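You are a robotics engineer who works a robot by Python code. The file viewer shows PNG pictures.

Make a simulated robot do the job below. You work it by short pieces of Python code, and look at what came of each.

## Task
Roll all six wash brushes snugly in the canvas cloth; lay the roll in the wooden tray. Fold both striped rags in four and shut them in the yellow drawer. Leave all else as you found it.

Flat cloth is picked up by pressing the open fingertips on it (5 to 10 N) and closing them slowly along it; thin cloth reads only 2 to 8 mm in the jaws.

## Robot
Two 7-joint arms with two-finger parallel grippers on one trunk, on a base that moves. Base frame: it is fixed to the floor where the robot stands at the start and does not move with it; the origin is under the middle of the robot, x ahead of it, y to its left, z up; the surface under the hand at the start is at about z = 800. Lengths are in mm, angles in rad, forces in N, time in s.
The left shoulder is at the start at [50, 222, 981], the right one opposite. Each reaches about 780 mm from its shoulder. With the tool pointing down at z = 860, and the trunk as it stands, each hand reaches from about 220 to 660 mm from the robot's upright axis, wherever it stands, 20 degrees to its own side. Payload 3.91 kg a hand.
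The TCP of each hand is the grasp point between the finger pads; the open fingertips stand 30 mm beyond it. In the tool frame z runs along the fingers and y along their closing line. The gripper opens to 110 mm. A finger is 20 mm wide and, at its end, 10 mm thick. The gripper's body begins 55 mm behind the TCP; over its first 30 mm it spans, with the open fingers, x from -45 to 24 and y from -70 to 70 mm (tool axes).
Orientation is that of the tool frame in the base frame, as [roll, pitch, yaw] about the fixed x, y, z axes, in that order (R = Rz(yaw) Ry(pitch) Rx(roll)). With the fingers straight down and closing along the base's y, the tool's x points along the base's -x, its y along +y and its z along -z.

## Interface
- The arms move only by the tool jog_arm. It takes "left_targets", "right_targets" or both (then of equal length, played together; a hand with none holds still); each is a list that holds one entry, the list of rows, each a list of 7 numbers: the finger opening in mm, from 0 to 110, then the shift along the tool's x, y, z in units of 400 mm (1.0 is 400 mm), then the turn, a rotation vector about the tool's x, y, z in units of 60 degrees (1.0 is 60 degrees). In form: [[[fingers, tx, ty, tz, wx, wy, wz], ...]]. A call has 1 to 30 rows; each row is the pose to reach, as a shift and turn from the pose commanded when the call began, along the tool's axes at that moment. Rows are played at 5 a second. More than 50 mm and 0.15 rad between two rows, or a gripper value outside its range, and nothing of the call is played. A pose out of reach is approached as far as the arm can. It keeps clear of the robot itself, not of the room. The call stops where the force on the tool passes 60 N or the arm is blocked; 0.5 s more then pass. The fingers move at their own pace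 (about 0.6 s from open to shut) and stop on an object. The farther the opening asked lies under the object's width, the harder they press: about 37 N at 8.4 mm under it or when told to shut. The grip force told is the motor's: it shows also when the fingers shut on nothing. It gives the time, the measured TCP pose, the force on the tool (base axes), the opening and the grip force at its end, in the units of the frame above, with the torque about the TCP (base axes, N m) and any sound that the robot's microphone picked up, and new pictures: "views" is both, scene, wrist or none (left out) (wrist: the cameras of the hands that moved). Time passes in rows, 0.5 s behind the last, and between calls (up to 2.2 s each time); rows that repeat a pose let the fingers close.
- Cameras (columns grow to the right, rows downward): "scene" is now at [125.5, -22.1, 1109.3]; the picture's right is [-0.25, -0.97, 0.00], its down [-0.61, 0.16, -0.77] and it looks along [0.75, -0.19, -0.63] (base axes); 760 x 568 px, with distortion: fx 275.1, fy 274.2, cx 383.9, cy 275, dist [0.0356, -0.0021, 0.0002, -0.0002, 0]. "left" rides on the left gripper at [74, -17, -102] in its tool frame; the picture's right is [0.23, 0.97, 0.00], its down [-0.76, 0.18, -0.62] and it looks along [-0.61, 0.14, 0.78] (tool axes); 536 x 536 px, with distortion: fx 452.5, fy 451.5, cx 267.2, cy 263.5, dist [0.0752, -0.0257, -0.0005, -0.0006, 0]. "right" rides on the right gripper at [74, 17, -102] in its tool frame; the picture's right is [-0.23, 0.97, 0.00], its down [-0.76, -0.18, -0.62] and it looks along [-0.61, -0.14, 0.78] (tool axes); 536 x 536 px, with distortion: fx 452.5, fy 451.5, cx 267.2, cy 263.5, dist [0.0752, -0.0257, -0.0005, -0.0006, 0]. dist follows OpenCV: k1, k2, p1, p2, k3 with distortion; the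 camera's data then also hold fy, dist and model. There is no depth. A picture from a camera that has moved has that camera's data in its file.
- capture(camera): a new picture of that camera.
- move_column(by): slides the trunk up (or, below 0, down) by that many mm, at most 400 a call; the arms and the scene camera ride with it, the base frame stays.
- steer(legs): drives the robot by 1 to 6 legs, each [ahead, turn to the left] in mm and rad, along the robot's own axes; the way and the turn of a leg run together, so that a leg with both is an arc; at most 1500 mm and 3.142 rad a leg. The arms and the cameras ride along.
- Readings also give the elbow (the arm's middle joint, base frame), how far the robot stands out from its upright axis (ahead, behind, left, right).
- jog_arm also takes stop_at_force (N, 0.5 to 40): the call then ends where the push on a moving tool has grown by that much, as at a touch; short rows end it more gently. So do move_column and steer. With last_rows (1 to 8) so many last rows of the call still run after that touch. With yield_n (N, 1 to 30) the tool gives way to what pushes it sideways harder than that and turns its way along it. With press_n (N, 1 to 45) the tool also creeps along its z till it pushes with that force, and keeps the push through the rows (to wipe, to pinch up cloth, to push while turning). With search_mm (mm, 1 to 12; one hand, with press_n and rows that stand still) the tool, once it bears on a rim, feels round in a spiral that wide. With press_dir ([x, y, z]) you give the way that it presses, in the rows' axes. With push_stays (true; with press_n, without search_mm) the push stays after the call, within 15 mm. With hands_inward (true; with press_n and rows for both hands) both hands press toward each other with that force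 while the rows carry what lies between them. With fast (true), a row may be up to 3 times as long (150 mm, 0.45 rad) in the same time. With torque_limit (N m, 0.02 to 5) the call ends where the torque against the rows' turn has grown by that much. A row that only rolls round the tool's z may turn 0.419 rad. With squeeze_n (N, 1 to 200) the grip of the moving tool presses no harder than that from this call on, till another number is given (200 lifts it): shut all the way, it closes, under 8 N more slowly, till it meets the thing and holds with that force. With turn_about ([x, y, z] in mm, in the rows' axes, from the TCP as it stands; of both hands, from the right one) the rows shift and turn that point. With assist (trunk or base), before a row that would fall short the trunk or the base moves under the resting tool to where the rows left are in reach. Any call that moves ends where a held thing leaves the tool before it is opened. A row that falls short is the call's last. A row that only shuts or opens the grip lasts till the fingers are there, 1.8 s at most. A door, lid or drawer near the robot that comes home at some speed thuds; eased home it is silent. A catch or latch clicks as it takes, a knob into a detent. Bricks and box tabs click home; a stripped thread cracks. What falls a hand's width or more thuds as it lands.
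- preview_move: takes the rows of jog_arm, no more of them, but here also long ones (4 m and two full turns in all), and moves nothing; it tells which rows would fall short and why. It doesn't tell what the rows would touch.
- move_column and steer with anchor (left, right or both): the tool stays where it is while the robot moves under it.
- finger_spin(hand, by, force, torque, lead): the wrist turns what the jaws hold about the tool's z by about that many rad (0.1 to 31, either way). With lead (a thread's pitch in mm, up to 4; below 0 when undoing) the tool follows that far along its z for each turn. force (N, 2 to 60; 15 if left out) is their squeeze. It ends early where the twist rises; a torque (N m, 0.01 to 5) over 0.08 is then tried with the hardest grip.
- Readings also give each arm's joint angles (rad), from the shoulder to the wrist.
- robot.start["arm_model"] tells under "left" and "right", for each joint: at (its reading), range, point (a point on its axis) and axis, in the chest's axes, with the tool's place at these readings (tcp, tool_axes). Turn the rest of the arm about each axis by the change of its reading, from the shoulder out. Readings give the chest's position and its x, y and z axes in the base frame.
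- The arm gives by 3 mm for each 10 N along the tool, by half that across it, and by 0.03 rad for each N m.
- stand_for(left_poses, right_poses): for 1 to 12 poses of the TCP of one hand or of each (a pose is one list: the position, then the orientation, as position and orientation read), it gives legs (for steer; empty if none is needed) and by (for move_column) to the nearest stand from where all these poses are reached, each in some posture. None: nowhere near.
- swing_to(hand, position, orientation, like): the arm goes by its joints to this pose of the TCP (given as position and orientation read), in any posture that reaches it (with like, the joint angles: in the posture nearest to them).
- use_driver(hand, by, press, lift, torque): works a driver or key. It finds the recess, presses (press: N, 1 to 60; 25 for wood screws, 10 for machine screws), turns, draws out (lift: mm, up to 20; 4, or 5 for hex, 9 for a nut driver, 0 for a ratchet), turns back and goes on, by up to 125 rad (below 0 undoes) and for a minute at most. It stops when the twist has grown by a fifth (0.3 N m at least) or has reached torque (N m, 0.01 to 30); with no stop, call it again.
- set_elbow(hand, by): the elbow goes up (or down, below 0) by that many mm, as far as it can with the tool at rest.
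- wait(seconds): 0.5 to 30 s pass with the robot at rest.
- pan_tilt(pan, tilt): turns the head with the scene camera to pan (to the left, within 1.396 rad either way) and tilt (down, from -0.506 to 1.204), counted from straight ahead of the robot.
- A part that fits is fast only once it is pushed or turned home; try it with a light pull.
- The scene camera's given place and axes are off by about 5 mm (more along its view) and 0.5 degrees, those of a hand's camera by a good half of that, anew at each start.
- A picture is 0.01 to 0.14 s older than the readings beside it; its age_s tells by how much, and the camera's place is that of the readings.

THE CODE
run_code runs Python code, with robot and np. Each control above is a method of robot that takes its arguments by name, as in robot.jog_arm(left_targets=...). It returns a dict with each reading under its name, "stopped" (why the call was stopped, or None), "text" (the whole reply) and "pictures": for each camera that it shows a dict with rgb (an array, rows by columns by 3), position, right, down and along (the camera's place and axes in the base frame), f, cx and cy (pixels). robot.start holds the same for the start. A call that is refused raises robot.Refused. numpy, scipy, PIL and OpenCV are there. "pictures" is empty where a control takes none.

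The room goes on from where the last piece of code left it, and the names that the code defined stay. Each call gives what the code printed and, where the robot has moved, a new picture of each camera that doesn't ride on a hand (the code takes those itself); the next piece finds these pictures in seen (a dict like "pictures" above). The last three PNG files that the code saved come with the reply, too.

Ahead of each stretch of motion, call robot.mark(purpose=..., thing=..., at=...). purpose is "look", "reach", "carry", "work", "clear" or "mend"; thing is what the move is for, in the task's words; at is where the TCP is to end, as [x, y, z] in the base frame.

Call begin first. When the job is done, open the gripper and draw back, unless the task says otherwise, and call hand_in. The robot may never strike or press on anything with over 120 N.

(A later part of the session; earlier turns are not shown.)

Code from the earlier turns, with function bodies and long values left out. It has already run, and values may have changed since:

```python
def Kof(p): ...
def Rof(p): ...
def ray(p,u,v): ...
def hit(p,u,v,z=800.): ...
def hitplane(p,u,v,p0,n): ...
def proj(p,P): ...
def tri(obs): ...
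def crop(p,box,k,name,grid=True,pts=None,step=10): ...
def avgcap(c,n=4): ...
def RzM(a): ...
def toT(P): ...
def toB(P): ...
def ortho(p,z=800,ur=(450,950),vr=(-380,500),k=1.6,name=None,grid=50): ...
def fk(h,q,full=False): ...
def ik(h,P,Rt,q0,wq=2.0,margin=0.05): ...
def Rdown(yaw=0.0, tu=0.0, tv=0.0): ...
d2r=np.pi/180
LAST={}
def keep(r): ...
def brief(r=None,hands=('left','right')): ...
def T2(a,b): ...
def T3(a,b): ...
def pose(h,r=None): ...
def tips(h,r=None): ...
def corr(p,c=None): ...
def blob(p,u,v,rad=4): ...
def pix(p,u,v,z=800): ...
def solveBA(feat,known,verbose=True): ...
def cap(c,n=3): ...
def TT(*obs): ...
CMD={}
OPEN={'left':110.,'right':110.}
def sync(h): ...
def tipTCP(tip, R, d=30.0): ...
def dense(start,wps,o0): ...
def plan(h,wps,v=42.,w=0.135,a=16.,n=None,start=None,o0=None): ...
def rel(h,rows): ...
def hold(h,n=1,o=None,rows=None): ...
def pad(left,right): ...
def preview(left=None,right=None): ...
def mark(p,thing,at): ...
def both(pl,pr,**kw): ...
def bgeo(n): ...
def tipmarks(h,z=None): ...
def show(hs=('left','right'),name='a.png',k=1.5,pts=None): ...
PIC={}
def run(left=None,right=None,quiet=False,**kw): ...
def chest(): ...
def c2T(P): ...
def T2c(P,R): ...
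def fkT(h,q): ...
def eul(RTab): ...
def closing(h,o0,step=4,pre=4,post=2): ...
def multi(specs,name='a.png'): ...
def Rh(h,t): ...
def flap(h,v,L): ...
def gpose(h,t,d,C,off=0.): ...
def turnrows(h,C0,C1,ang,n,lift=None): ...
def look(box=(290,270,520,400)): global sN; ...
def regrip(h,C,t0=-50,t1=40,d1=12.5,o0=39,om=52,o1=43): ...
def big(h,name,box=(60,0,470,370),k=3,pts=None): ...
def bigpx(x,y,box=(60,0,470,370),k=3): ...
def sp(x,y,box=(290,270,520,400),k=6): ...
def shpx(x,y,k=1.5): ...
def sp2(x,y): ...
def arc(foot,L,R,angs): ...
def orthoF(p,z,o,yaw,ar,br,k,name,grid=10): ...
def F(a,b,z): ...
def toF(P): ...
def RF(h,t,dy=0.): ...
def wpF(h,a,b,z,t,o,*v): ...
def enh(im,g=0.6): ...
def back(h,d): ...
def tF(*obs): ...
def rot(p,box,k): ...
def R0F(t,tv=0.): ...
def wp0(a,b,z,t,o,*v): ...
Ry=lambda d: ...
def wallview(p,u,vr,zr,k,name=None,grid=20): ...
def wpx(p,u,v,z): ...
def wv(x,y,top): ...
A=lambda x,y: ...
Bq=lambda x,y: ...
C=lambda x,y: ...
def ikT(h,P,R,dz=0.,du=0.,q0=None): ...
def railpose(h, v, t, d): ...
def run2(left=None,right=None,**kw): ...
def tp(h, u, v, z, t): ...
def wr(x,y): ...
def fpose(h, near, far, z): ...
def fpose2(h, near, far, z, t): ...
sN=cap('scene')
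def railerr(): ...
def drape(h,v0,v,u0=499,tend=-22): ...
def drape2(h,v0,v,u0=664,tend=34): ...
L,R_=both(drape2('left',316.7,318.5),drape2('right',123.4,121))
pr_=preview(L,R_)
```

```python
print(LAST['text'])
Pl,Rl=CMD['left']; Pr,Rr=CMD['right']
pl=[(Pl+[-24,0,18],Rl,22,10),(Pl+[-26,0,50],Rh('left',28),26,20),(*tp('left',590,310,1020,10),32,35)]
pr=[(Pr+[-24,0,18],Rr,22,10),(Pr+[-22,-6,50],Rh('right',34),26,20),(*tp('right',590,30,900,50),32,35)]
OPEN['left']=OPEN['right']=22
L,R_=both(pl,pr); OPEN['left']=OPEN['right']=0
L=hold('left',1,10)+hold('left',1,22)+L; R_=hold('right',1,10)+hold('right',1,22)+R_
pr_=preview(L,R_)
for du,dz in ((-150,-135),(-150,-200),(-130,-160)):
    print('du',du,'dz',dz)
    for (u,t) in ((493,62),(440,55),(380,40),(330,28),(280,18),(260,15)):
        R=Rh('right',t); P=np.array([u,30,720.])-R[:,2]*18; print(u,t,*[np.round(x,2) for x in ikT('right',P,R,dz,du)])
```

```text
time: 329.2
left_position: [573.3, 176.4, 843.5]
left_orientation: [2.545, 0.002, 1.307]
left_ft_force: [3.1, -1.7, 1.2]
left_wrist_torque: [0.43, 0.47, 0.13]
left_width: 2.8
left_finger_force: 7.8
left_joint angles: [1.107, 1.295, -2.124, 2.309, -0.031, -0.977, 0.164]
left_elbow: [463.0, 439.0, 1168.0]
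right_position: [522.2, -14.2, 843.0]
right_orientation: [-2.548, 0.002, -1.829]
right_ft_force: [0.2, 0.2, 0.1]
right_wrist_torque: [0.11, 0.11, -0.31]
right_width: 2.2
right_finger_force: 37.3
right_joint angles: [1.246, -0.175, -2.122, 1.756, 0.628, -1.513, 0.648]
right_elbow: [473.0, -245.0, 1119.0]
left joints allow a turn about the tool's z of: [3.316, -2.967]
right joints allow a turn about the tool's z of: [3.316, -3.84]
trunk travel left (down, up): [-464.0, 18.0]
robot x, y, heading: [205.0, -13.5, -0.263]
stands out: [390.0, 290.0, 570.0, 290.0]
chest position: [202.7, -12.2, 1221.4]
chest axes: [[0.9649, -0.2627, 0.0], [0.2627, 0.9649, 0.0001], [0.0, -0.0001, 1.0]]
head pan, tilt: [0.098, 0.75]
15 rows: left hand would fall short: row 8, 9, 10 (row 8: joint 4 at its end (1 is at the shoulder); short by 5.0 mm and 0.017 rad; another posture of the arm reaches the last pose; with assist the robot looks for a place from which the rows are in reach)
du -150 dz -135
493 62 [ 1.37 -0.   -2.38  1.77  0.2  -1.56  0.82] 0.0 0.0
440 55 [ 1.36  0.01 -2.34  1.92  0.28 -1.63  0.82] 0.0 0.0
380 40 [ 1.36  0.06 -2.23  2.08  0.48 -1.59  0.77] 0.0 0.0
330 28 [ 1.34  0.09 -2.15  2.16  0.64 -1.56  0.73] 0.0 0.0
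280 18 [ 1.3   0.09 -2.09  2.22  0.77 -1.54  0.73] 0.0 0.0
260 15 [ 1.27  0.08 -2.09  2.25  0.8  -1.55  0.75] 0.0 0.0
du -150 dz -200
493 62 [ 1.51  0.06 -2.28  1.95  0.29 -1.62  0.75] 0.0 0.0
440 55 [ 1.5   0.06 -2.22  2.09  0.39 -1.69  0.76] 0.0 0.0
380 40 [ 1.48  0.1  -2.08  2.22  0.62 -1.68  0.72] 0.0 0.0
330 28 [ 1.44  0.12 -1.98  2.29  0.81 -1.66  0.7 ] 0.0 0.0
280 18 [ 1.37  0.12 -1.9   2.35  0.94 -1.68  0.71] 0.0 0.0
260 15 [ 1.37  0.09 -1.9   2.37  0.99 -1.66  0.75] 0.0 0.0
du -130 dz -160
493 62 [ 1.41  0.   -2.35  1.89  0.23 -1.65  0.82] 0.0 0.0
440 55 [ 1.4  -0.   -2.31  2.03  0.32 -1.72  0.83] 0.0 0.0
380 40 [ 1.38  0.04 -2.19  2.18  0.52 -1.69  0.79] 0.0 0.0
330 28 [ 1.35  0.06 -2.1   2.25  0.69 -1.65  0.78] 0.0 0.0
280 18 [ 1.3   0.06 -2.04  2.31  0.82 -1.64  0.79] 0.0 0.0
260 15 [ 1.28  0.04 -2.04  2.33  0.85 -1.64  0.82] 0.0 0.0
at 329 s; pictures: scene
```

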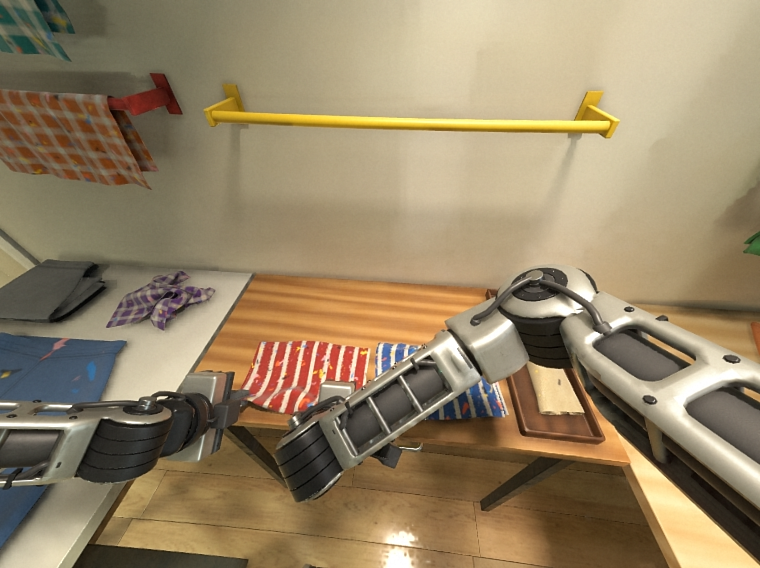

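```python
pl=[(Pl+[-16,0,16],Rh('left',32),22,10),(Pl+[-12,0,44],Rh('left',22),26,20),(*tp('left',600,310,1020,6),32,35)]
pr=[(Pr+[-20,0,18],Rr,22,10),(Pr+[-16,-6,48],Rh('right',34),26,20),(*tp('right',590,30,900,50),32,35)]
OPEN['left']=OPEN['right']=22
L,R_=both(pl,pr); OPEN['left']=OPEN['right']=0
L=hold('left',1,10)+hold('left',1,22)+L; R_=hold('right',1,10)+hold('right',1,22)+R_
pr_=preview(L,R_)
if 'every row' in pr_['text']:
    mark('clear','red striped rag',L[-1][0])
    r=run(left=L,right=R_)
look((170,280,560,460))
```

```text
15 rows: every row is in reach
t 333.1 stopped None base [205.0, -13.5, -0.263] chest z 1222.5 {}
  left T [ 597.   310.3 1050.7] w 31.9 gf 0.0 F [ 0.9  0.  -0.1] q [ 1.76  1.16 -1.73  2.08  1.56 -1.48 -0.65]
  right T [567.5  29.  918.6] w 32.2 gf 0.0 F [ 0.4 -0.2  1.5] q [ 1.47  0.09 -2.19  2.09  0.43 -1.64  0.72]
at 333 s; pictures: scene, a.png
```

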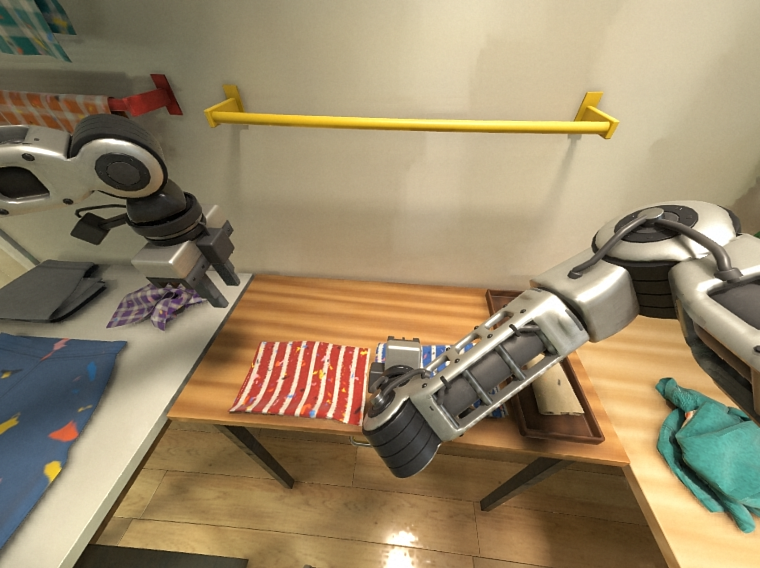

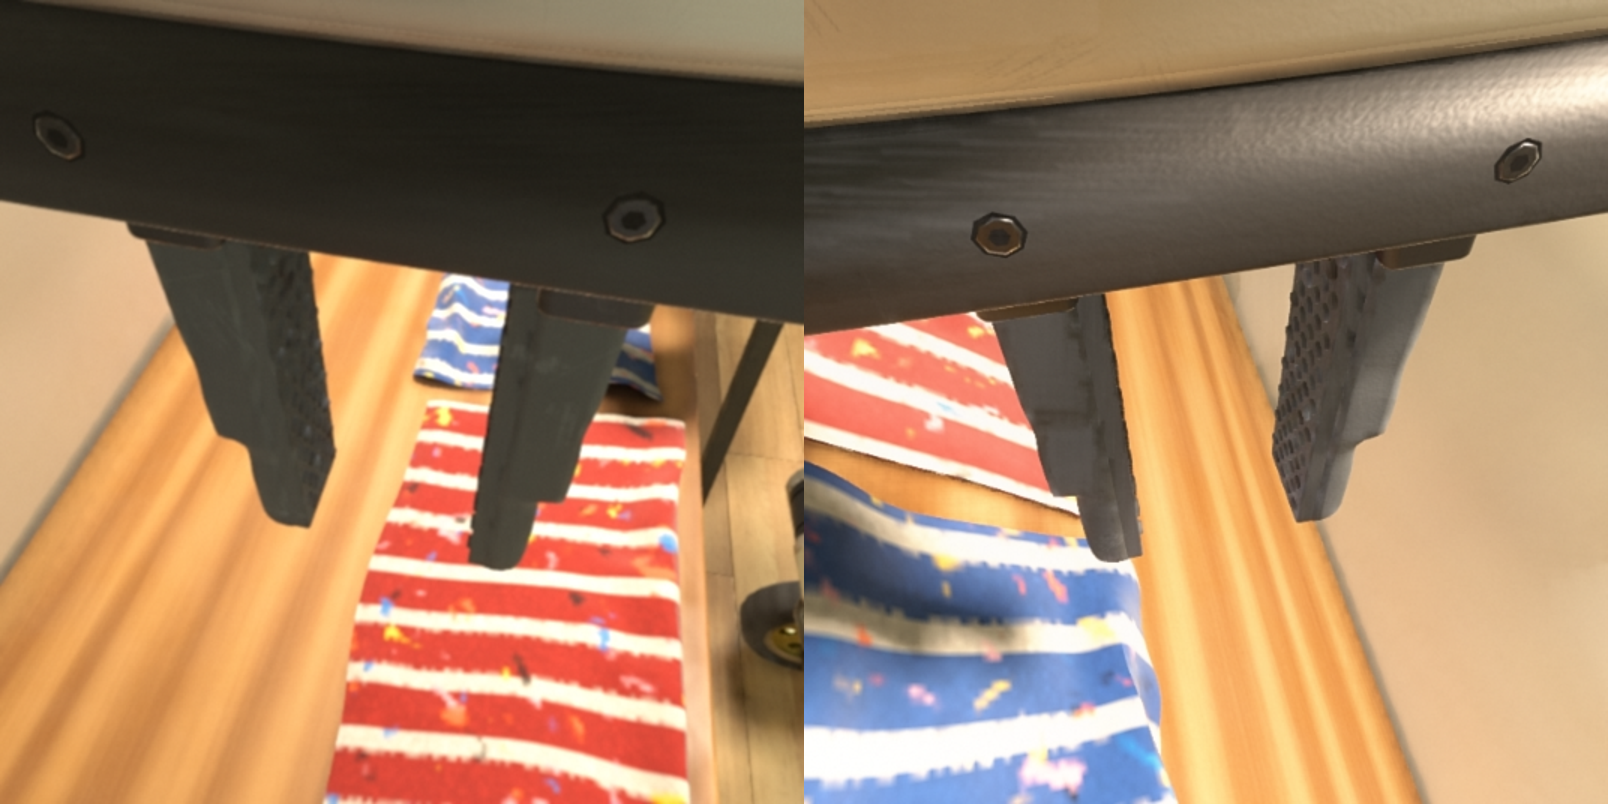

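```python
def pinchpose(h,near,u,v,lean,z=803,dyaw=0.):
    # near hand: camera toward the robot; far hand: camera toward the wall
    yaw=(0. if near else (np.pi if h=='right' else -np.pi))+dyaw
    R=Rdown(yaw,(lean if near else -lean)*d2r)
    return tipTCP(np.array([u,v,z],float),R),R
def ikmulti(h,P,R,dz,du):
    best=None
    for q0 in (np.array(LAST[h+'_joint angles']),np.array([1.4,0.3,-1.7,1.2,1.5,-1.4,0.]),np.array([1.4,0.3,-1.7,1.2,1.5,-1.4,-2.]),np.array([1.4,0.3,-1.7,1.2,1.5,-1.4,1.5])):
        q,e,er=ikT(h,P,R,dz,du,q0)
        if best is None or e+er*200<best[1]+best[2]*200-0.2: best=(q,e,er)
    return best
for du in (-120,-150,-180):
  for dz in (-135,-170):
    print('du',du,'dz',dz)
    for nm,h,near,u,v,lean in (('blue near','left',True,538,-45,12),('blue far','right',False,650,-41,0),('red near','right',True,520,222,12),('red far','left',False,640,222,0)):
        P,R=pinchpose(h,near,u,v,lean); q,e,er=ikmulti(h,P,R,dz,du); print('   ',nm,q.round(2),e,er)
print([ (j['range']) for j in robot.start['arm_model']['left']['joints']] if 'joints' in robot.start['arm_model']['left'] else robot.start['arm_model']['left'])
```

```text
du -120 dz -135
    blue near [ 1.44 -0.02 -1.64  1.36  1.25 -1.45  1.42] 0.0 0.0
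    blue far [ 1.59  0.15 -1.9   0.9   1.79 -1.33 -2.43] 0.0 0.0
    red near [ 1.37 -0.35 -1.57  1.02  1.17 -1.48  1.38] 4.4 0.009
    red far [ 1.52  0.48 -1.71  1.13  1.6  -1.4  -2.48] 0.0 0.0
du -120 dz -170
    blue near [ 1.53 -0.02 -1.64  1.38  1.34 -1.46  1.43] 0.0 0.0
    blue far [ 1.66  0.16 -1.9   0.93  1.84 -1.38 -2.42] 0.0 0.0
    red near [ 1.47 -0.35 -1.57  1.04  1.27 -1.51  1.39] 3.4 0.007
    red far [ 1.58  0.49 -1.69  1.16  1.62 -1.47 -2.47] 0.0 0.0
du -150 dz -135
    blue near [ 1.46 -0.06 -1.66  1.22  1.29 -1.4   1.32] 0.0 0.0
    blue far [ 1.48  0.03 -1.65  0.57  1.59 -1.45 -2.6 ] 0.0 0.0
    red near [ 1.39 -0.35 -1.57  0.92  1.19 -1.43  1.29] 11.1 0.023
    red far [ 1.5   0.37 -1.69  0.89  1.61 -1.42 -2.61] 0.0 0.0
du -150 dz -170
    blue near [ 1.55 -0.05 -1.66  1.24  1.37 -1.43  1.32] 0.0 0.0
    blue far [ 1.55  0.05 -1.69  0.61  1.66 -1.49 -2.58] 0.0 0.0
    red near [ 1.48 -0.35 -1.57  0.94  1.28 -1.47  1.3 ] 9.9 0.021
    red far [ 1.56  0.38 -1.68  0.92  1.63 -1.48 -2.6 ] 0.0 0.0
du -180 dz -135
    blue near [ 1.48 -0.11 -1.69  1.05  1.35 -1.35  1.2 ] 0.0 0.0
    blue far [ 1.5  -0.19 -2.2   0.14  2.17 -1.4  -2.85] 10.9 0.023
    red near [ 1.4  -0.35 -1.57  0.84  1.21 -1.39  1.21] 19.7 0.041
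    red far [ 1.48  0.2  -1.67  0.54  1.63 -1.44 -2.79] 0.0 0.0
du -180 dz -170
    blue near [ 1.56 -0.1  -1.68  1.08  1.41 -1.39  1.2 ] 0.0 0.0
    blue far [ 1.56 -0.19 -2.21  0.14  2.2  -1.46 -2.85] 8.9 0.019
    red near [ 1.48 -0.35 -1.57  0.85  1.29 -1.43  1.21] 18.3 0.038
    red far [ 1.54  0.22 -1.66  0.59  1.64 -1.5  -2.77] 0.0 0.0
{'at': [1.92457, 0.39287, -1.51826, 1.68878, 1.91951, -1.71793, 1.32383], 'range': [[-1.15192, 2.96706], [-0.40143, 2.56563], [-2.56563, 2.56563], [0.03491, 2.51327], [-2.86234, 2.86234], [-2.00713, 2.00713], [-3.00197, 3.00197]], 'point': [[50.0, 157.8, 0.0], [50.0, 222.2, 0.0], [127.4, 256.4, 28.6], [314.7, 317.7, 98.9], [354.5, 234.6, 118.8], [400.7, 46.3, 146.8], [400.7, 46.6, 91.8]], 'axis': [[0.0, -1.0, 0.0], [-0.3465, 0.0, 0.938], [-0.8666, -0.3829, -0.3201], [0.3649, -0.0485, -0.9298], [-0.236, 0.9612, -0.1428], [-0.9711, -0.2386, -0.0011], [-0.0002, -0.004, 1.0]], 'slides': [False, False, False, False, False, False, False], 'tcp': [400.7, 47.1, -43.2], 'tool_axes': [[-1.0, 0.006, -0.0002], [0.006, 1.0, 0.004], [0.0002, 0.004, -1.0]]}
at 333 s; pictures: none, as the robot has not moved
```

```python
AX=toT(np.array([205,-13.5,0.])); print(AX)
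def ikS(h,P,R,du,dv,dz,dyaw):
    Z=RzM(-dyaw); P2=AX+Z@(np.array(P,float)-AX-[du,dv,0]); return ikmulti(h,P2,Z@R,dz,0)
for du,dyaw in ((-140,0.1),(-155,0.1),(-155,0.14)):
  for dz in (-150,):
    print('du',du,'dz',dz,dyaw)
    for nm,h,near,u,v,lean in (('blue near','left',True,538,-45,12),('blue far','right',False,650,-41,5),('red near','right',True,520,222,12),('red far','left',False,640,222,5)):
        P,R=pinchpose(h,near,u,v,lean); q,e,er=ikS(h,P,R,du,du*dyaw/2,dz,dyaw); print('   ',nm,q.round(2),e,er)
    for (u,t) in ((493,62),(380,40),(280,18)):
        R=Rh('right',t); P=np.array([u,30,720.])-R[:,2]*18; q,e,er=ikS('right',P,R,du,du*dyaw/2,dz,dyaw); print('    handle',u,q.round(2),e,er)
    for h,v in (('left',20),('right',-100),('left',200),('right',80)):
        for u,z in ((470,820),(360,700)):
            P,R=tp(h,u,v,z,0); q,e,er=ikS(h,P,R,du,du*dyaw/2,dz,dyaw); print('    lay',h,u,v,q.round(2),e,er)
```

```text
[201.54077694  39.8568091    0.        ]
du -140 dz -150 0.1
    blue near [ 1.5  -0.16 -1.67  1.18  1.34 -1.4   1.28] 0.0 0.0
    blue far [ 1.52  0.2  -1.68  0.75  1.68 -1.52 -2.51] 0.0 0.0
    red near [ 1.31 -0.29 -1.39  0.99  1.02 -1.59  1.33] 0.0 0.0
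    red far [ 1.51  0.11 -1.66  0.54  1.65 -1.55 -2.8 ] 0.0 0.0
    handle 493 [ 1.37  0.08 -2.35  1.88  0.21 -1.68  0.84] 0.0 0.0
    handle 380 [ 1.34  0.11 -2.19  2.16  0.5  -1.71  0.83] 0.0 0.0
    handle 280 [ 1.27  0.12 -2.06  2.3   0.79 -1.64  0.84] 0.0 0.0
    lay left 470 20 [ 1.59  0.08 -1.7   1.52  1.6  -1.44 -0.24] 0.0 0.0
    lay left 360 20 [ 1.28  0.12 -1.82  1.81  1.22 -1.38  0.1 ] 0.0 0.0
    lay right 470 -100 [ 1.68  0.81 -1.82  1.99  1.57 -1.39 -0.3 ] 0.0 0.0
    lay right 360 -100 [ 1.53  0.77 -2.16  2.25  1.13 -1.13  0.12] 0.0 0.0
    lay left 470 200 [ 1.62  0.64 -1.74  1.83  1.57 -1.43 -0.48] 0.0 0.0
    lay left 360 200 [ 1.32  0.74 -1.88  2.13  1.15 -1.28 -0.18] 0.0 0.0
    lay right 470 80 [ 1.42  0.23 -1.5   1.63  1.43 -1.61 -0.09] 0.0 0.0
    lay right 360 80 [ 1.27  0.2  -1.81  1.86  1.2  -1.38  0.26] 0.0 0.0
du -155 dz -150 0.1
    blue near [ 1.5  -0.18 -1.68  1.1   1.36 -1.38  1.22] 0.0 0.0
    blue far [ 1.51  0.11 -1.67  0.55  1.68 -1.54 -2.61] 0.0 0.0
    red near [ 1.33 -0.31 -1.39  0.9   1.04 -1.56  1.28] 0.0 0.0
    red far [ 1.49 -0.04 -1.59  0.25  1.58 -1.57 -2.95] 2.7 0.006
    handle 493 [ 1.38  0.09 -2.34  1.85  0.21 -1.63  0.82] 0.0 0.0
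    handle 380 [ 1.37  0.13 -2.19  2.14  0.5  -1.66  0.8 ] 0.0 0.0
    handle 280 [ 1.3   0.14 -2.05  2.27  0.8  -1.6   0.8 ] 0.0 0.0
    lay left 470 20 [ 1.59  0.07 -1.7   1.45  1.6  -1.45 -0.29] 0.0 0.0
    lay left 360 20 [ 1.29  0.12 -1.82  1.76  1.24 -1.36  0.05] 0.0 0.0
    lay right 470 -100 [ 1.69  0.79 -1.83  1.93  1.59 -1.38 -0.35] 0.0 0.0
    lay right 360 -100 [ 1.51  0.78 -2.12  2.2   1.16 -1.13  0.06] 0.0 0.0
    lay left 470 200 [ 1.62  0.61 -1.74  1.76  1.58 -1.43 -0.52] 0.0 0.0
    lay left 360 200 [ 1.34  0.72 -1.87  2.08  1.18 -1.27 -0.22] 0.0 0.0
    lay right 470 80 [ 1.42  0.22 -1.49  1.56  1.43 -1.61 -0.14] 0.0 0.0
    lay right 360 80 [ 1.28  0.21 -1.8   1.82  1.21 -1.38  0.2 ] 0.0 0.0
du -155 dz -150 0.14
    blue near [ 1.51 -0.23 -1.68  1.05  1.37 -1.37  1.18] 0.0 0.0
    blue far [ 1.51  0.21 -1.66  0.67  1.66 -1.53 -2.55] 0.0 0.0
    red near [ 1.33 -0.26 -1.39  0.95  1.04 -1.57  1.31] 0.0 0.0
    red far [ 1.49 -0.07 -1.59  0.25  1.57 -1.55 -2.95] 9.1 0.02
    handle 493 [ 1.38  0.12 -2.34  1.86  0.22 -1.65  0.84] 0.0 0.0
    handle 380 [ 1.36  0.15 -2.19  2.15  0.51 -1.68  0.82] 0.0 0.0
    handle 280 [ 1.3   0.16 -2.05  2.29  0.8  -1.61  0.83] 0.0 0.0
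    lay left 470 20 [ 1.58  0.03 -1.7   1.41  1.6  -1.45 -0.32] 0.0 0.0
    lay left 360 20 [ 1.3   0.08 -1.82  1.74  1.25 -1.36  0.02] 0.0 0.0
    lay right 470 -100 [ 1.6   0.85 -1.72  1.97  1.54 -1.45 -0.32] 0.0 0.0
    lay right 360 -100 [ 1.53  0.81 -2.15  2.23  1.14 -1.12  0.09] 0.0 0.0
    lay left 470 200 [ 1.61  0.56 -1.73  1.72  1.59 -1.43 -0.55] 0.0 0.0
    lay left 360 200 [ 1.34  0.68 -1.87  2.05  1.19 -1.27 -0.26] 0.0 0.0
    lay right 470 80 [ 1.43  0.27 -1.5   1.6   1.44 -1.61 -0.11] 0.0 0.0
    lay right 360 80 [ 1.28  0.24 -1.8   1.84  1.21 -1.37  0.24] 0.0 0.0
at 333 s; pictures: none, as the robot has not moved
```

```python
mark('reach','yellow drawer',np.array([430,50,770.]))
r=keep(robot.steer(legs=[[-140,0.08]])); sync('left'); sync('right'); brief(r)
print(toT(np.r_[r['robot x, y, heading'][:2],0]))
if CMD['right'][0][0]<436 and not r['stopped']:
    r=keep(robot.move_column(by=-140)); sync('left'); sync('right'); brief(r)
    r=keep(robot.pan_tilt(pan=0.0,tilt=1.0)); sync('left'); sync('right')
    print(r['stands out'])
show()
```

```text
t 334.9 stopped None base [67.6, 18.0, -0.187] chest z 1222.5 {}
  left T [ 434.   335.9 1050.3] w 31.9 gf 0.1 F [2.2 0.2 1.6] q [ 1.76  1.17 -1.73  2.08  1.56 -1.48 -0.65]
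  right T [427.2  53.5 918.6] w 32.2 gf 0.0 F [-0.4  0.4  1. ] q [ 1.47  0.09 -2.19  2.09  0.43 -1.64  0.72]
[60.66570858 34.83434803  0.        ]
t 337.1 stopped None base [67.3, 18.1, -0.187] chest z 1081.9 {}
  left T [433.4 335.9 911.3] w 31.9 gf 0.0 F [1.1 0.4 0.7] q [ 1.74  1.17 -1.7   2.08  1.56 -1.49 -0.65]
  right T [426.5  53.5 779.3] w 32.2 gf 0.0 F [0.3 0.2 0.8] q [ 1.47  0.09 -2.18  2.09  0.43 -1.64  0.72]
[450.0, 290.0, 550.0, 300.0]
at 338 s; pictures: scene, a.png
```

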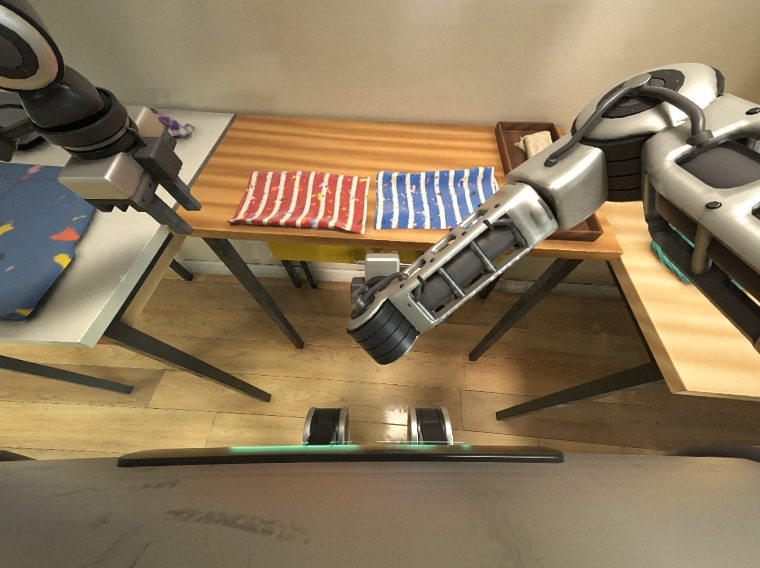

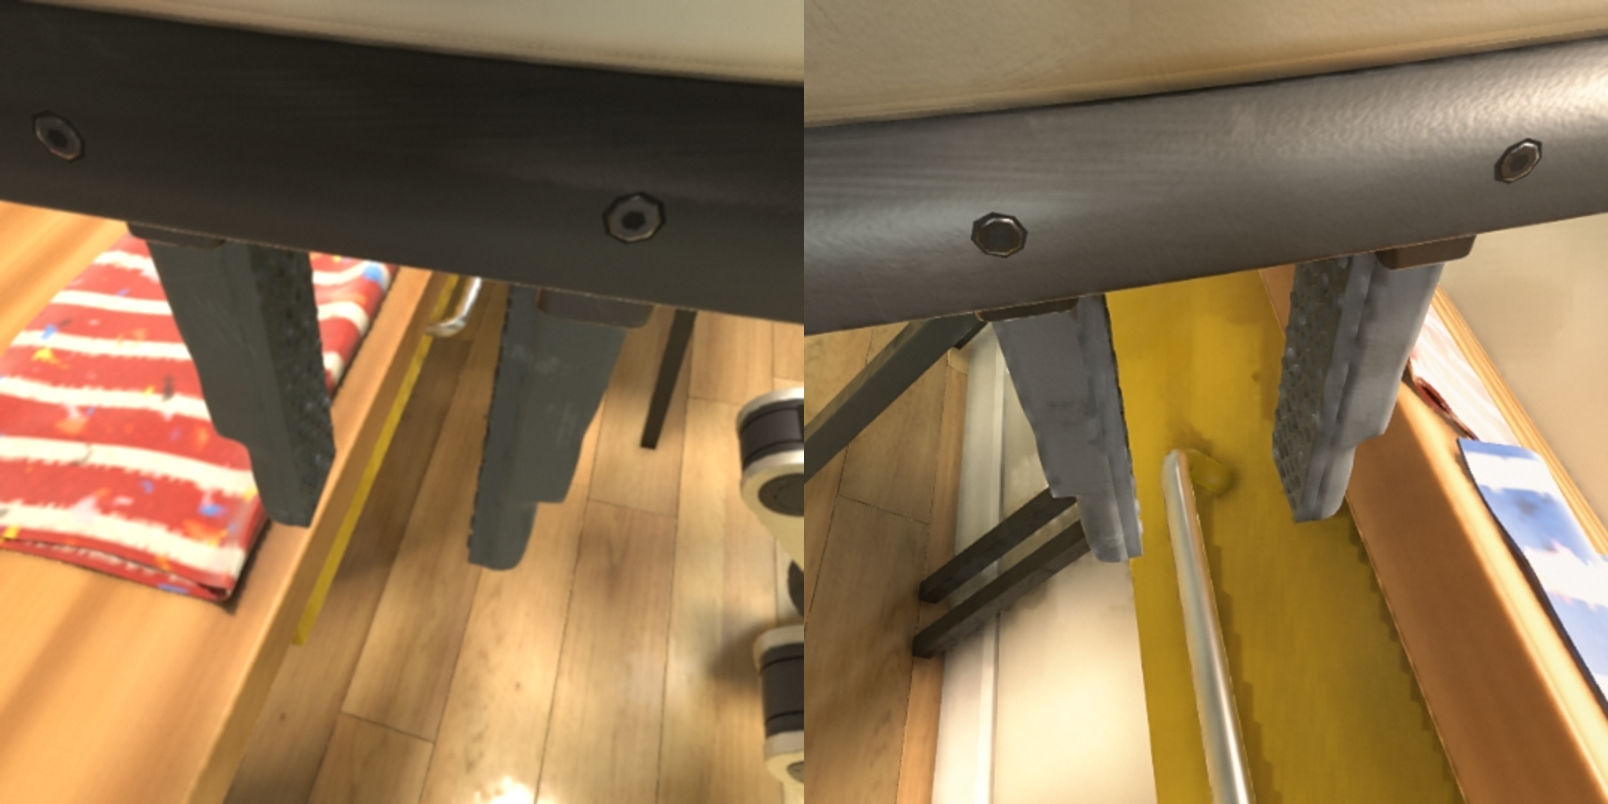

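```python
sD=cap('scene'); print(toT(sD['position']))
pL,pR=PIC['left'],PIC['right']
print('knee R',TT((sD,432,412),(pL,*shpx(755,432))))
print('knee L',TT((sD,326,412),(pL,*shpx(772,690))))
print('handle left bend',TT((pR,*shpx(1178-804,462)),(pL,*shpx(457,326))))
pts=np.array([[493,v,720] for v in (-10,10,30,50,70,90,105)]+[[486,v,800] for v in range(-40,400,40)]+[[522,v,668] for v in range(-40,320,40)]+[[486,v,775] for v in range(0,200,40)],float)
show(pts=pts)
ortho(sD,802,(470,720),(-200,380),3,'c.png',20)
```

```text
[ 170.70946563   34.3375419  1184.78366141]
knee R (array([254.8, -78.9, 445.4]), array([1.2, 1.2]))
knee L (array([240.9, 172.5, 445.3]), array([3.1, 3.1]))
handle left bend (array([491.2, 112.9, 719.9]), array([1.9, 1.9]))
at 338 s; pictures: a.png, c.png
```

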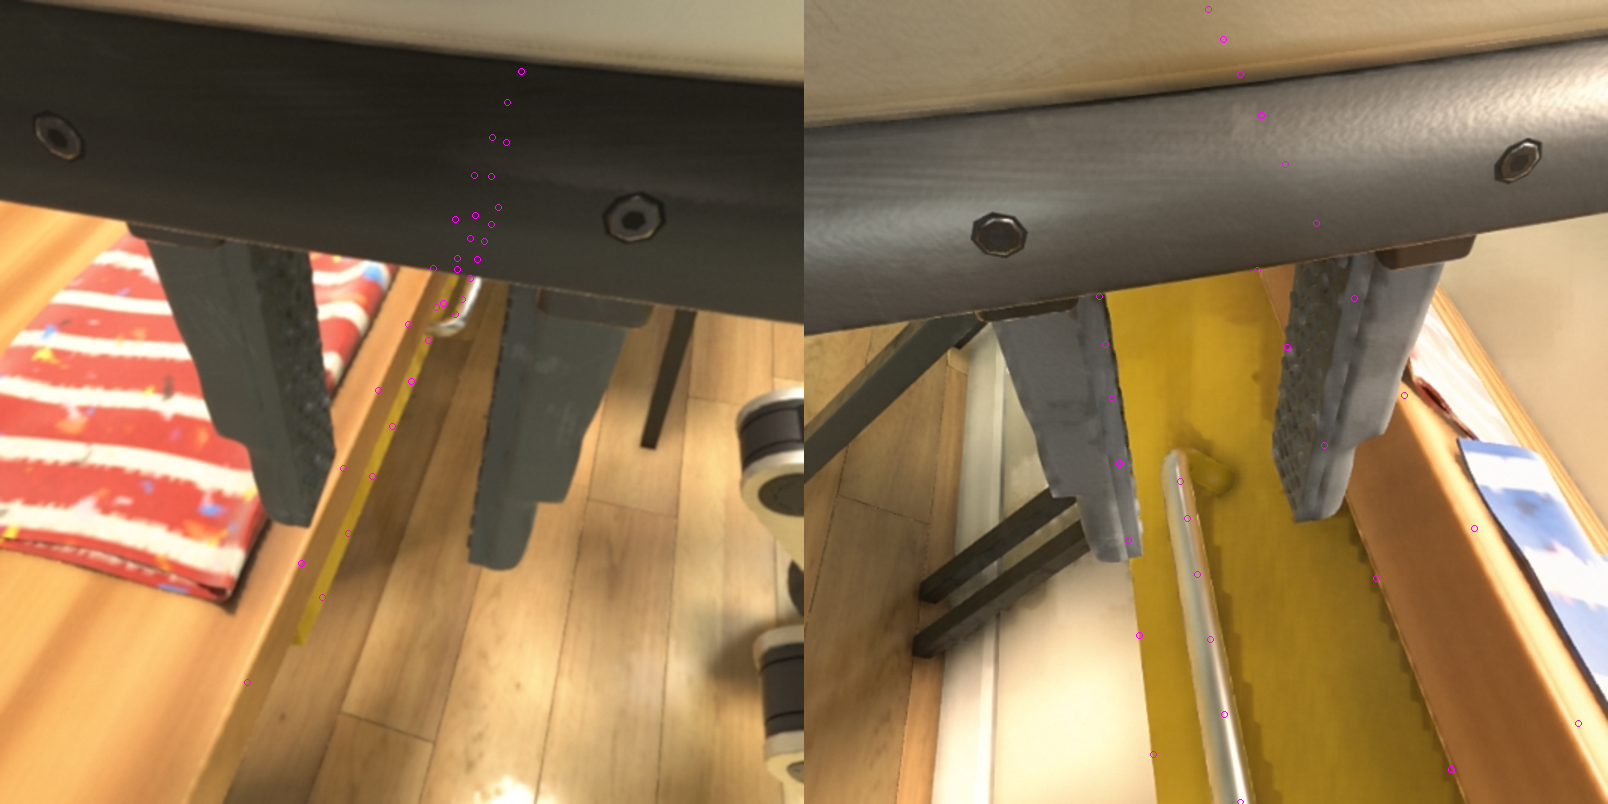

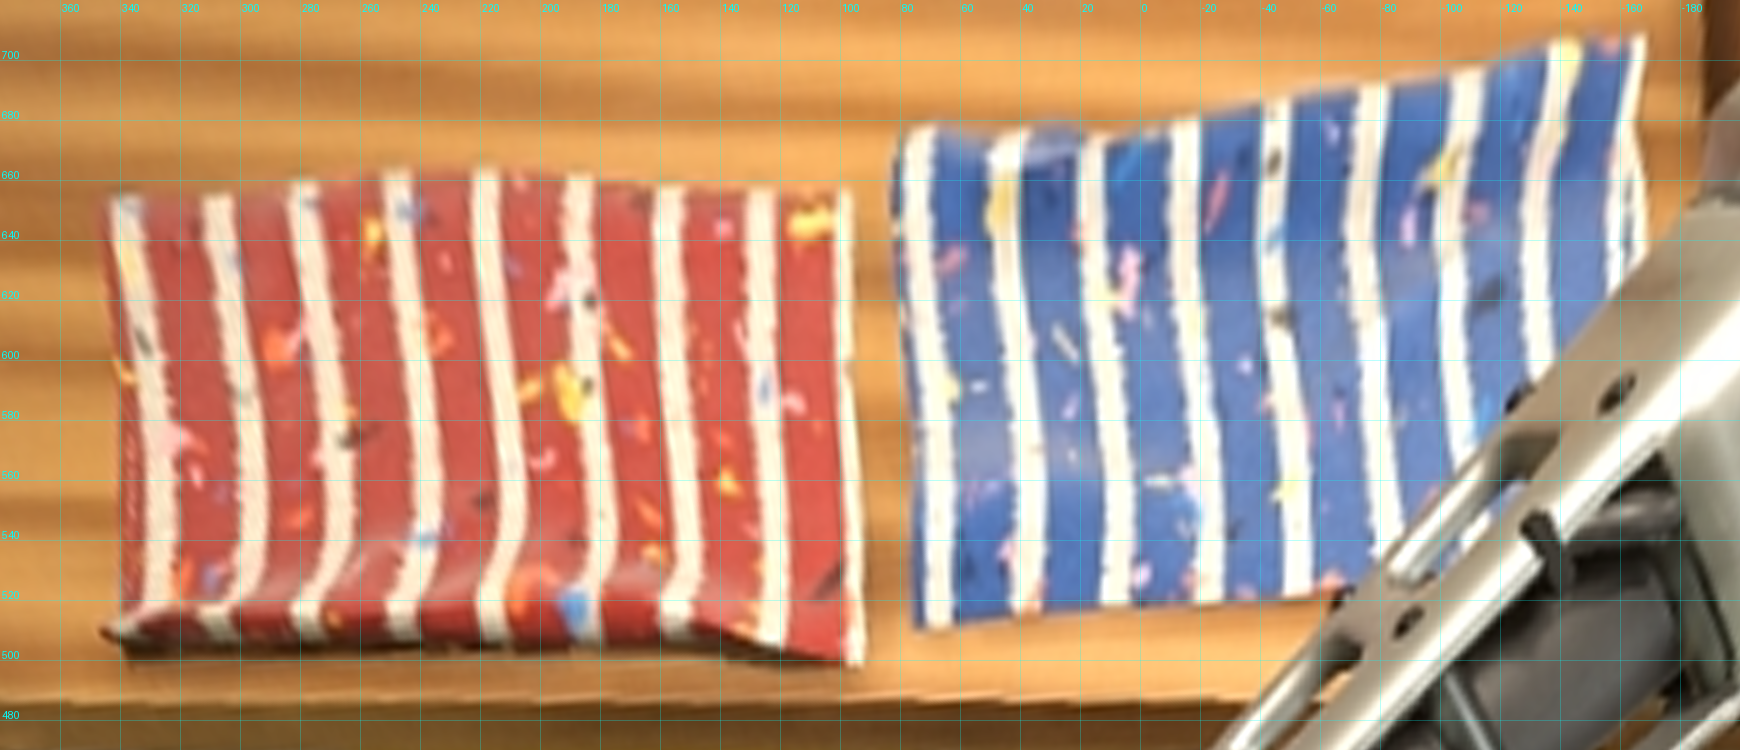

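```python
BAR=np.array([492.5,45,720.3])
def barpose(t,d=12.,pull=0.):
    R=Rh('right',t); return tipTCP(BAR-[pull,0,0]+R[:,2]*d,R),R
wp=[(*barpose(56,-25),26,18),(*barpose(58,12),24,10)]
rows=plan('right',wp); preview(right=rows)
full=plan('right',wp+[(*barpose(56,12,45),0),(*barpose(42,12,100),0),(*barpose(25,12,160),0),(*barpose(13,12,200),0),(*barpose(10,12,215),0),(*barpose(9,12,230),0)],v=20,w=0.1)
preview(right=full); print([int(492.5-(p+R[:,2]*18)[0]) for p,R,o in full])
```

```text
7 rows: every row is in reach
19 rows: every row is in reach
[45, 34, 26, 18, 10, 2, 10, 30, 50, 70, 88, 108, 128, 148, 167, 184, 204, 222, 230]
at 338 s; pictures: scene
```

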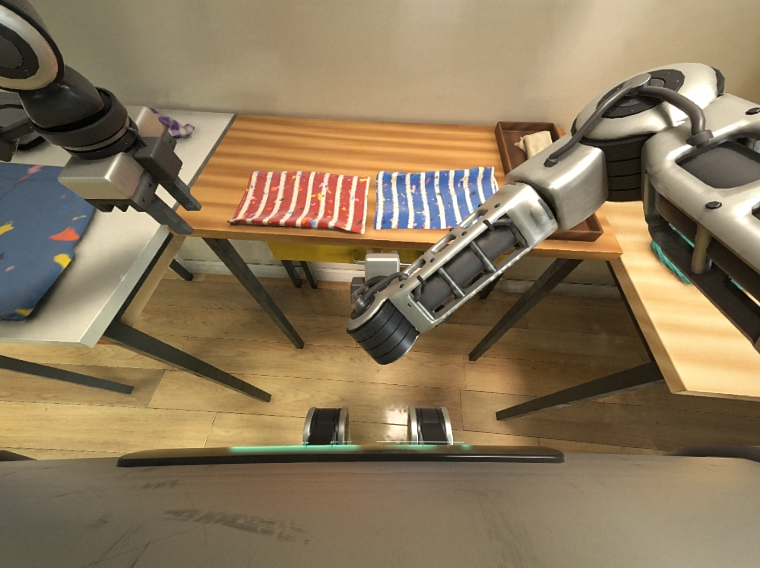

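```python
mark('reach','yellow drawer',rows[-1][0])
r=run(right=rows)
pR0=pR
show(pts=np.array([BAR*[1,0,1]+[0,v,0] for v in (-10,10,30,45,60,80,105)]))
```

```text
t 340.1 stopped None base [67.3, 18.1, -0.187] chest z 1083.3 {}
  right T [477.3  44.6 729.8] w 23.2 gf 0.0 F [-0.6  0.4 -0.2] q [ 1.34  0.06 -2.29  1.82  0.25 -1.61  0.77]
at 340 s; pictures: scene, a.png
```

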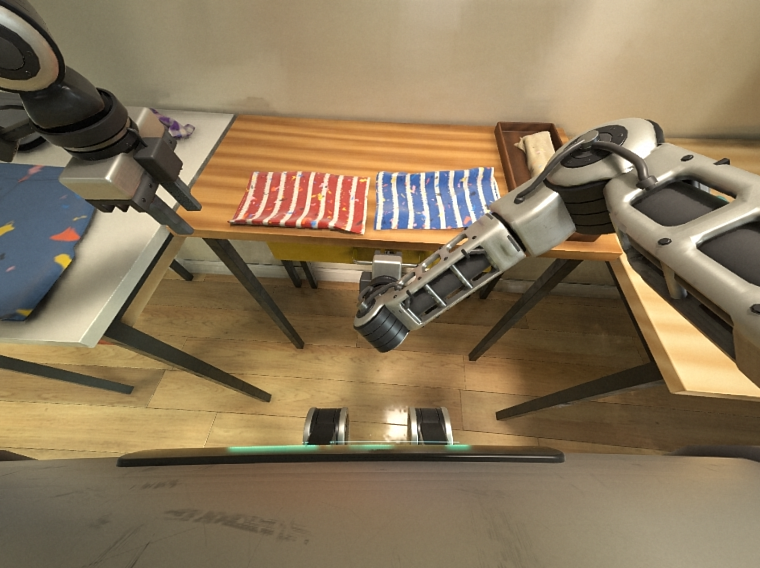

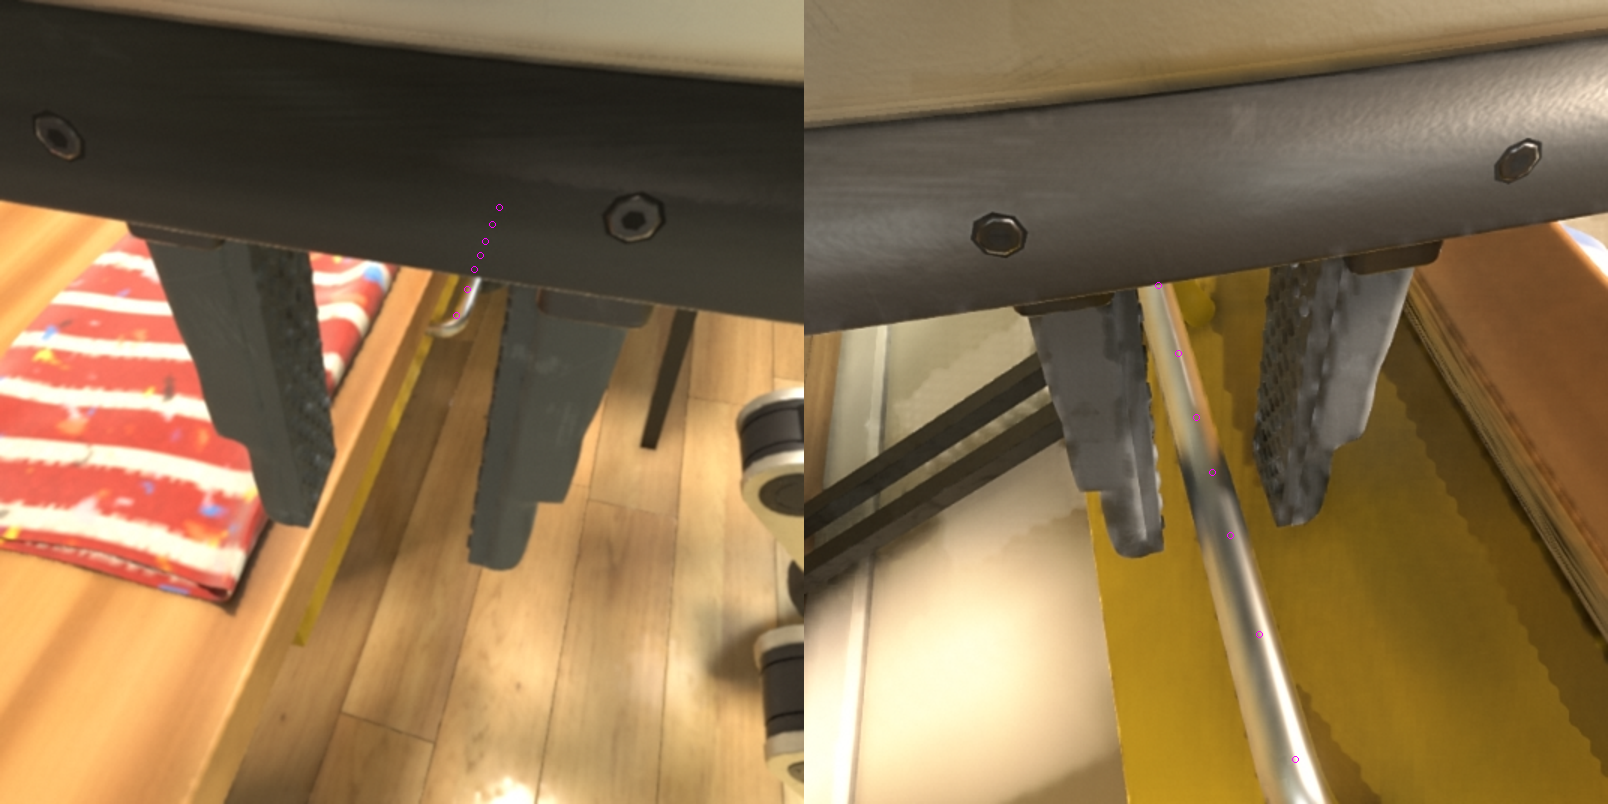

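```python
BAR=BAR+[-0.9,0,-1.2]
P,R=barpose(58,12.5)
mark('work','yellow drawer',barpose(54,12.5,70)[0])
r=run(right=[(P,R,14),(P,R,0),(P,R,0)])
if 5<LAST['right_width']<12:
    rows=plan('right',[(*barpose(58,12.5,25),0,5),(*barpose(54,12.5,70),0,5)])
    r=run(right=rows,stop_at_force=40)
    print(LAST['right_wrist_torque'])
show()
```

```text
t 340.9 stopped None base [67.3, 18.1, -0.187] chest z 1082.6 {}
  right T [477.2  44.8 728.9] w 9.6 gf 36.9 F [-0.7 -0.4  2.5] q [ 1.32  0.08 -2.26  1.82  0.23 -1.61  0.74]
  resync right 8.6 0.019
t 344.2 stopped None base [67.3, 18.1, -0.187] chest z 1083.4 {}
  right T [416.   44.6 730.1] w 9.6 gf 37.0 F [15.7  3.1  0.6] q [ 1.26  0.05 -2.25  1.96  0.25 -1.77  0.78]
[0.12, -0.33, -0.2]
at 344 s; pictures: scene, a.png
```

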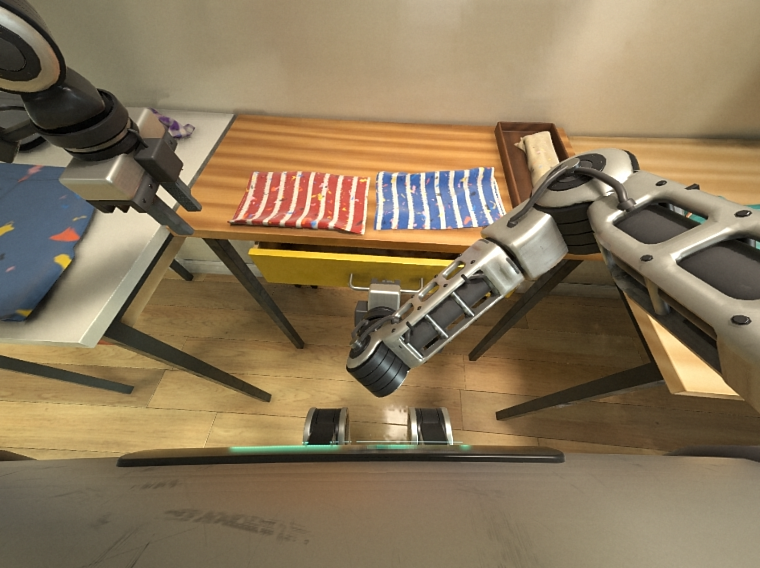

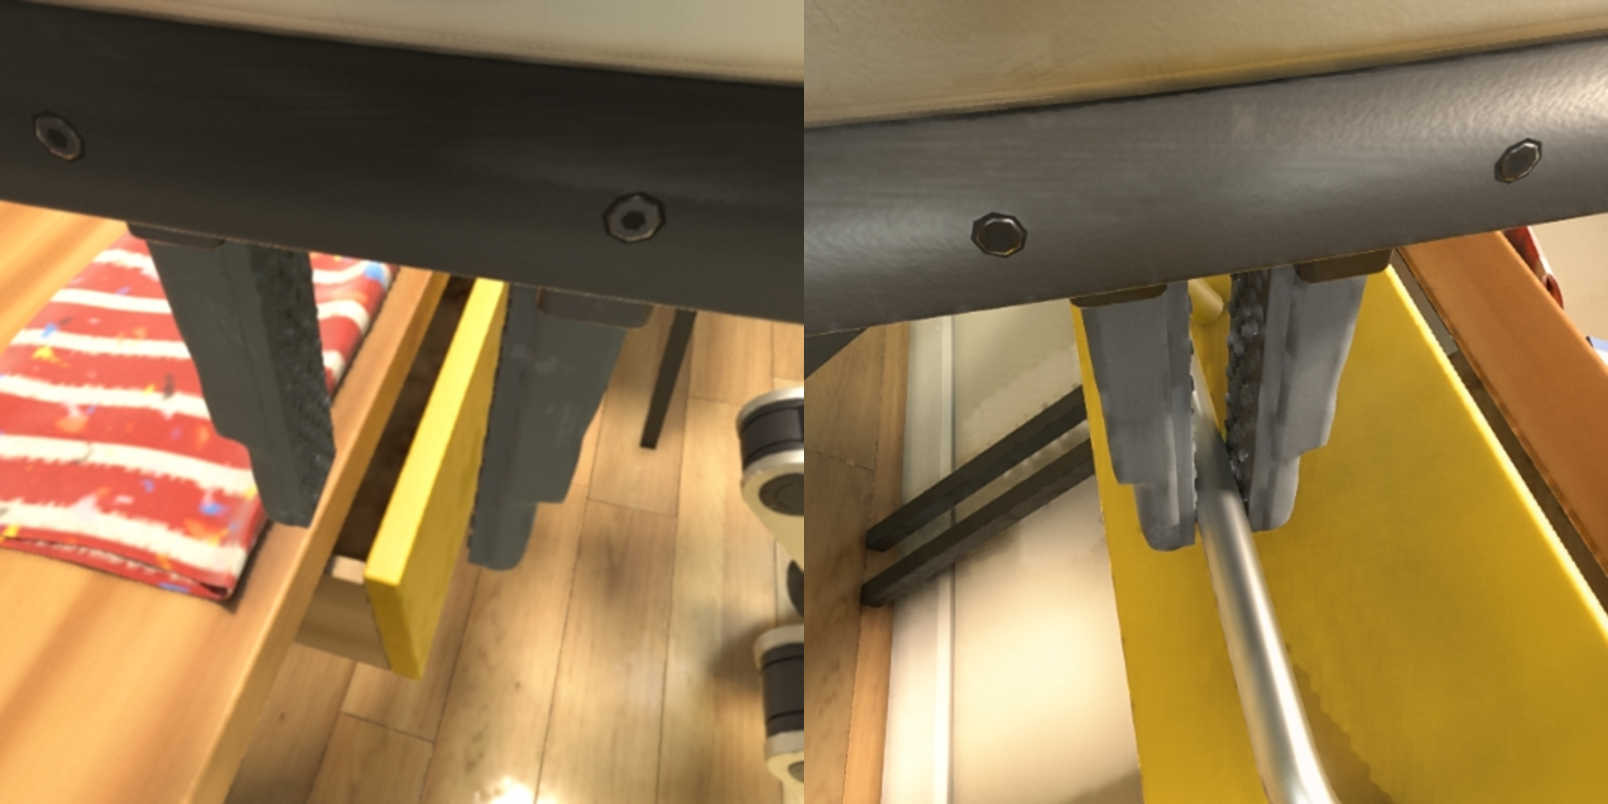

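```python
P0,R0=CMD['right']; b0=P0+R0[:,2]*17.5; print(b0, np.degrees(np.arctan2(R0[0,2],-R0[2,2])))
def barp(t,u):
    R=Rh('right',t); return np.array([u,b0[1],b0[2]])-R[:,2]*17.5,R
rows=plan('right',[(*barp(43,390),0),(*barp(26,332),0),(*barp(14,292),0),(*barp(11,270),0)],v=9,w=0.06)
pr_=preview(right=rows)
if 'every row' in pr_['text']:
    mark('work','yellow drawer',rows[-1][0])
    r=run(right=rows,stop_at_force=22)
    print(LAST['right_wrist_torque'])
show()
```

```text
[430.32312339  44.45235949 720.05780746] 54.98091238261409
17 rows: every row is in reach
t 350.6 stopped None base [67.3, 18.1, -0.187] chest z 1082.0 {}
  right T [266.   43.8 741.2] w 9.6 gf 37.6 F [15.2 -2.7  6. ] q [ 1.15  0.15 -1.94  2.24  0.82 -1.65  0.68]
[-0.24, -0.63, 0.17]
at 351 s; pictures: scene, a.png
```

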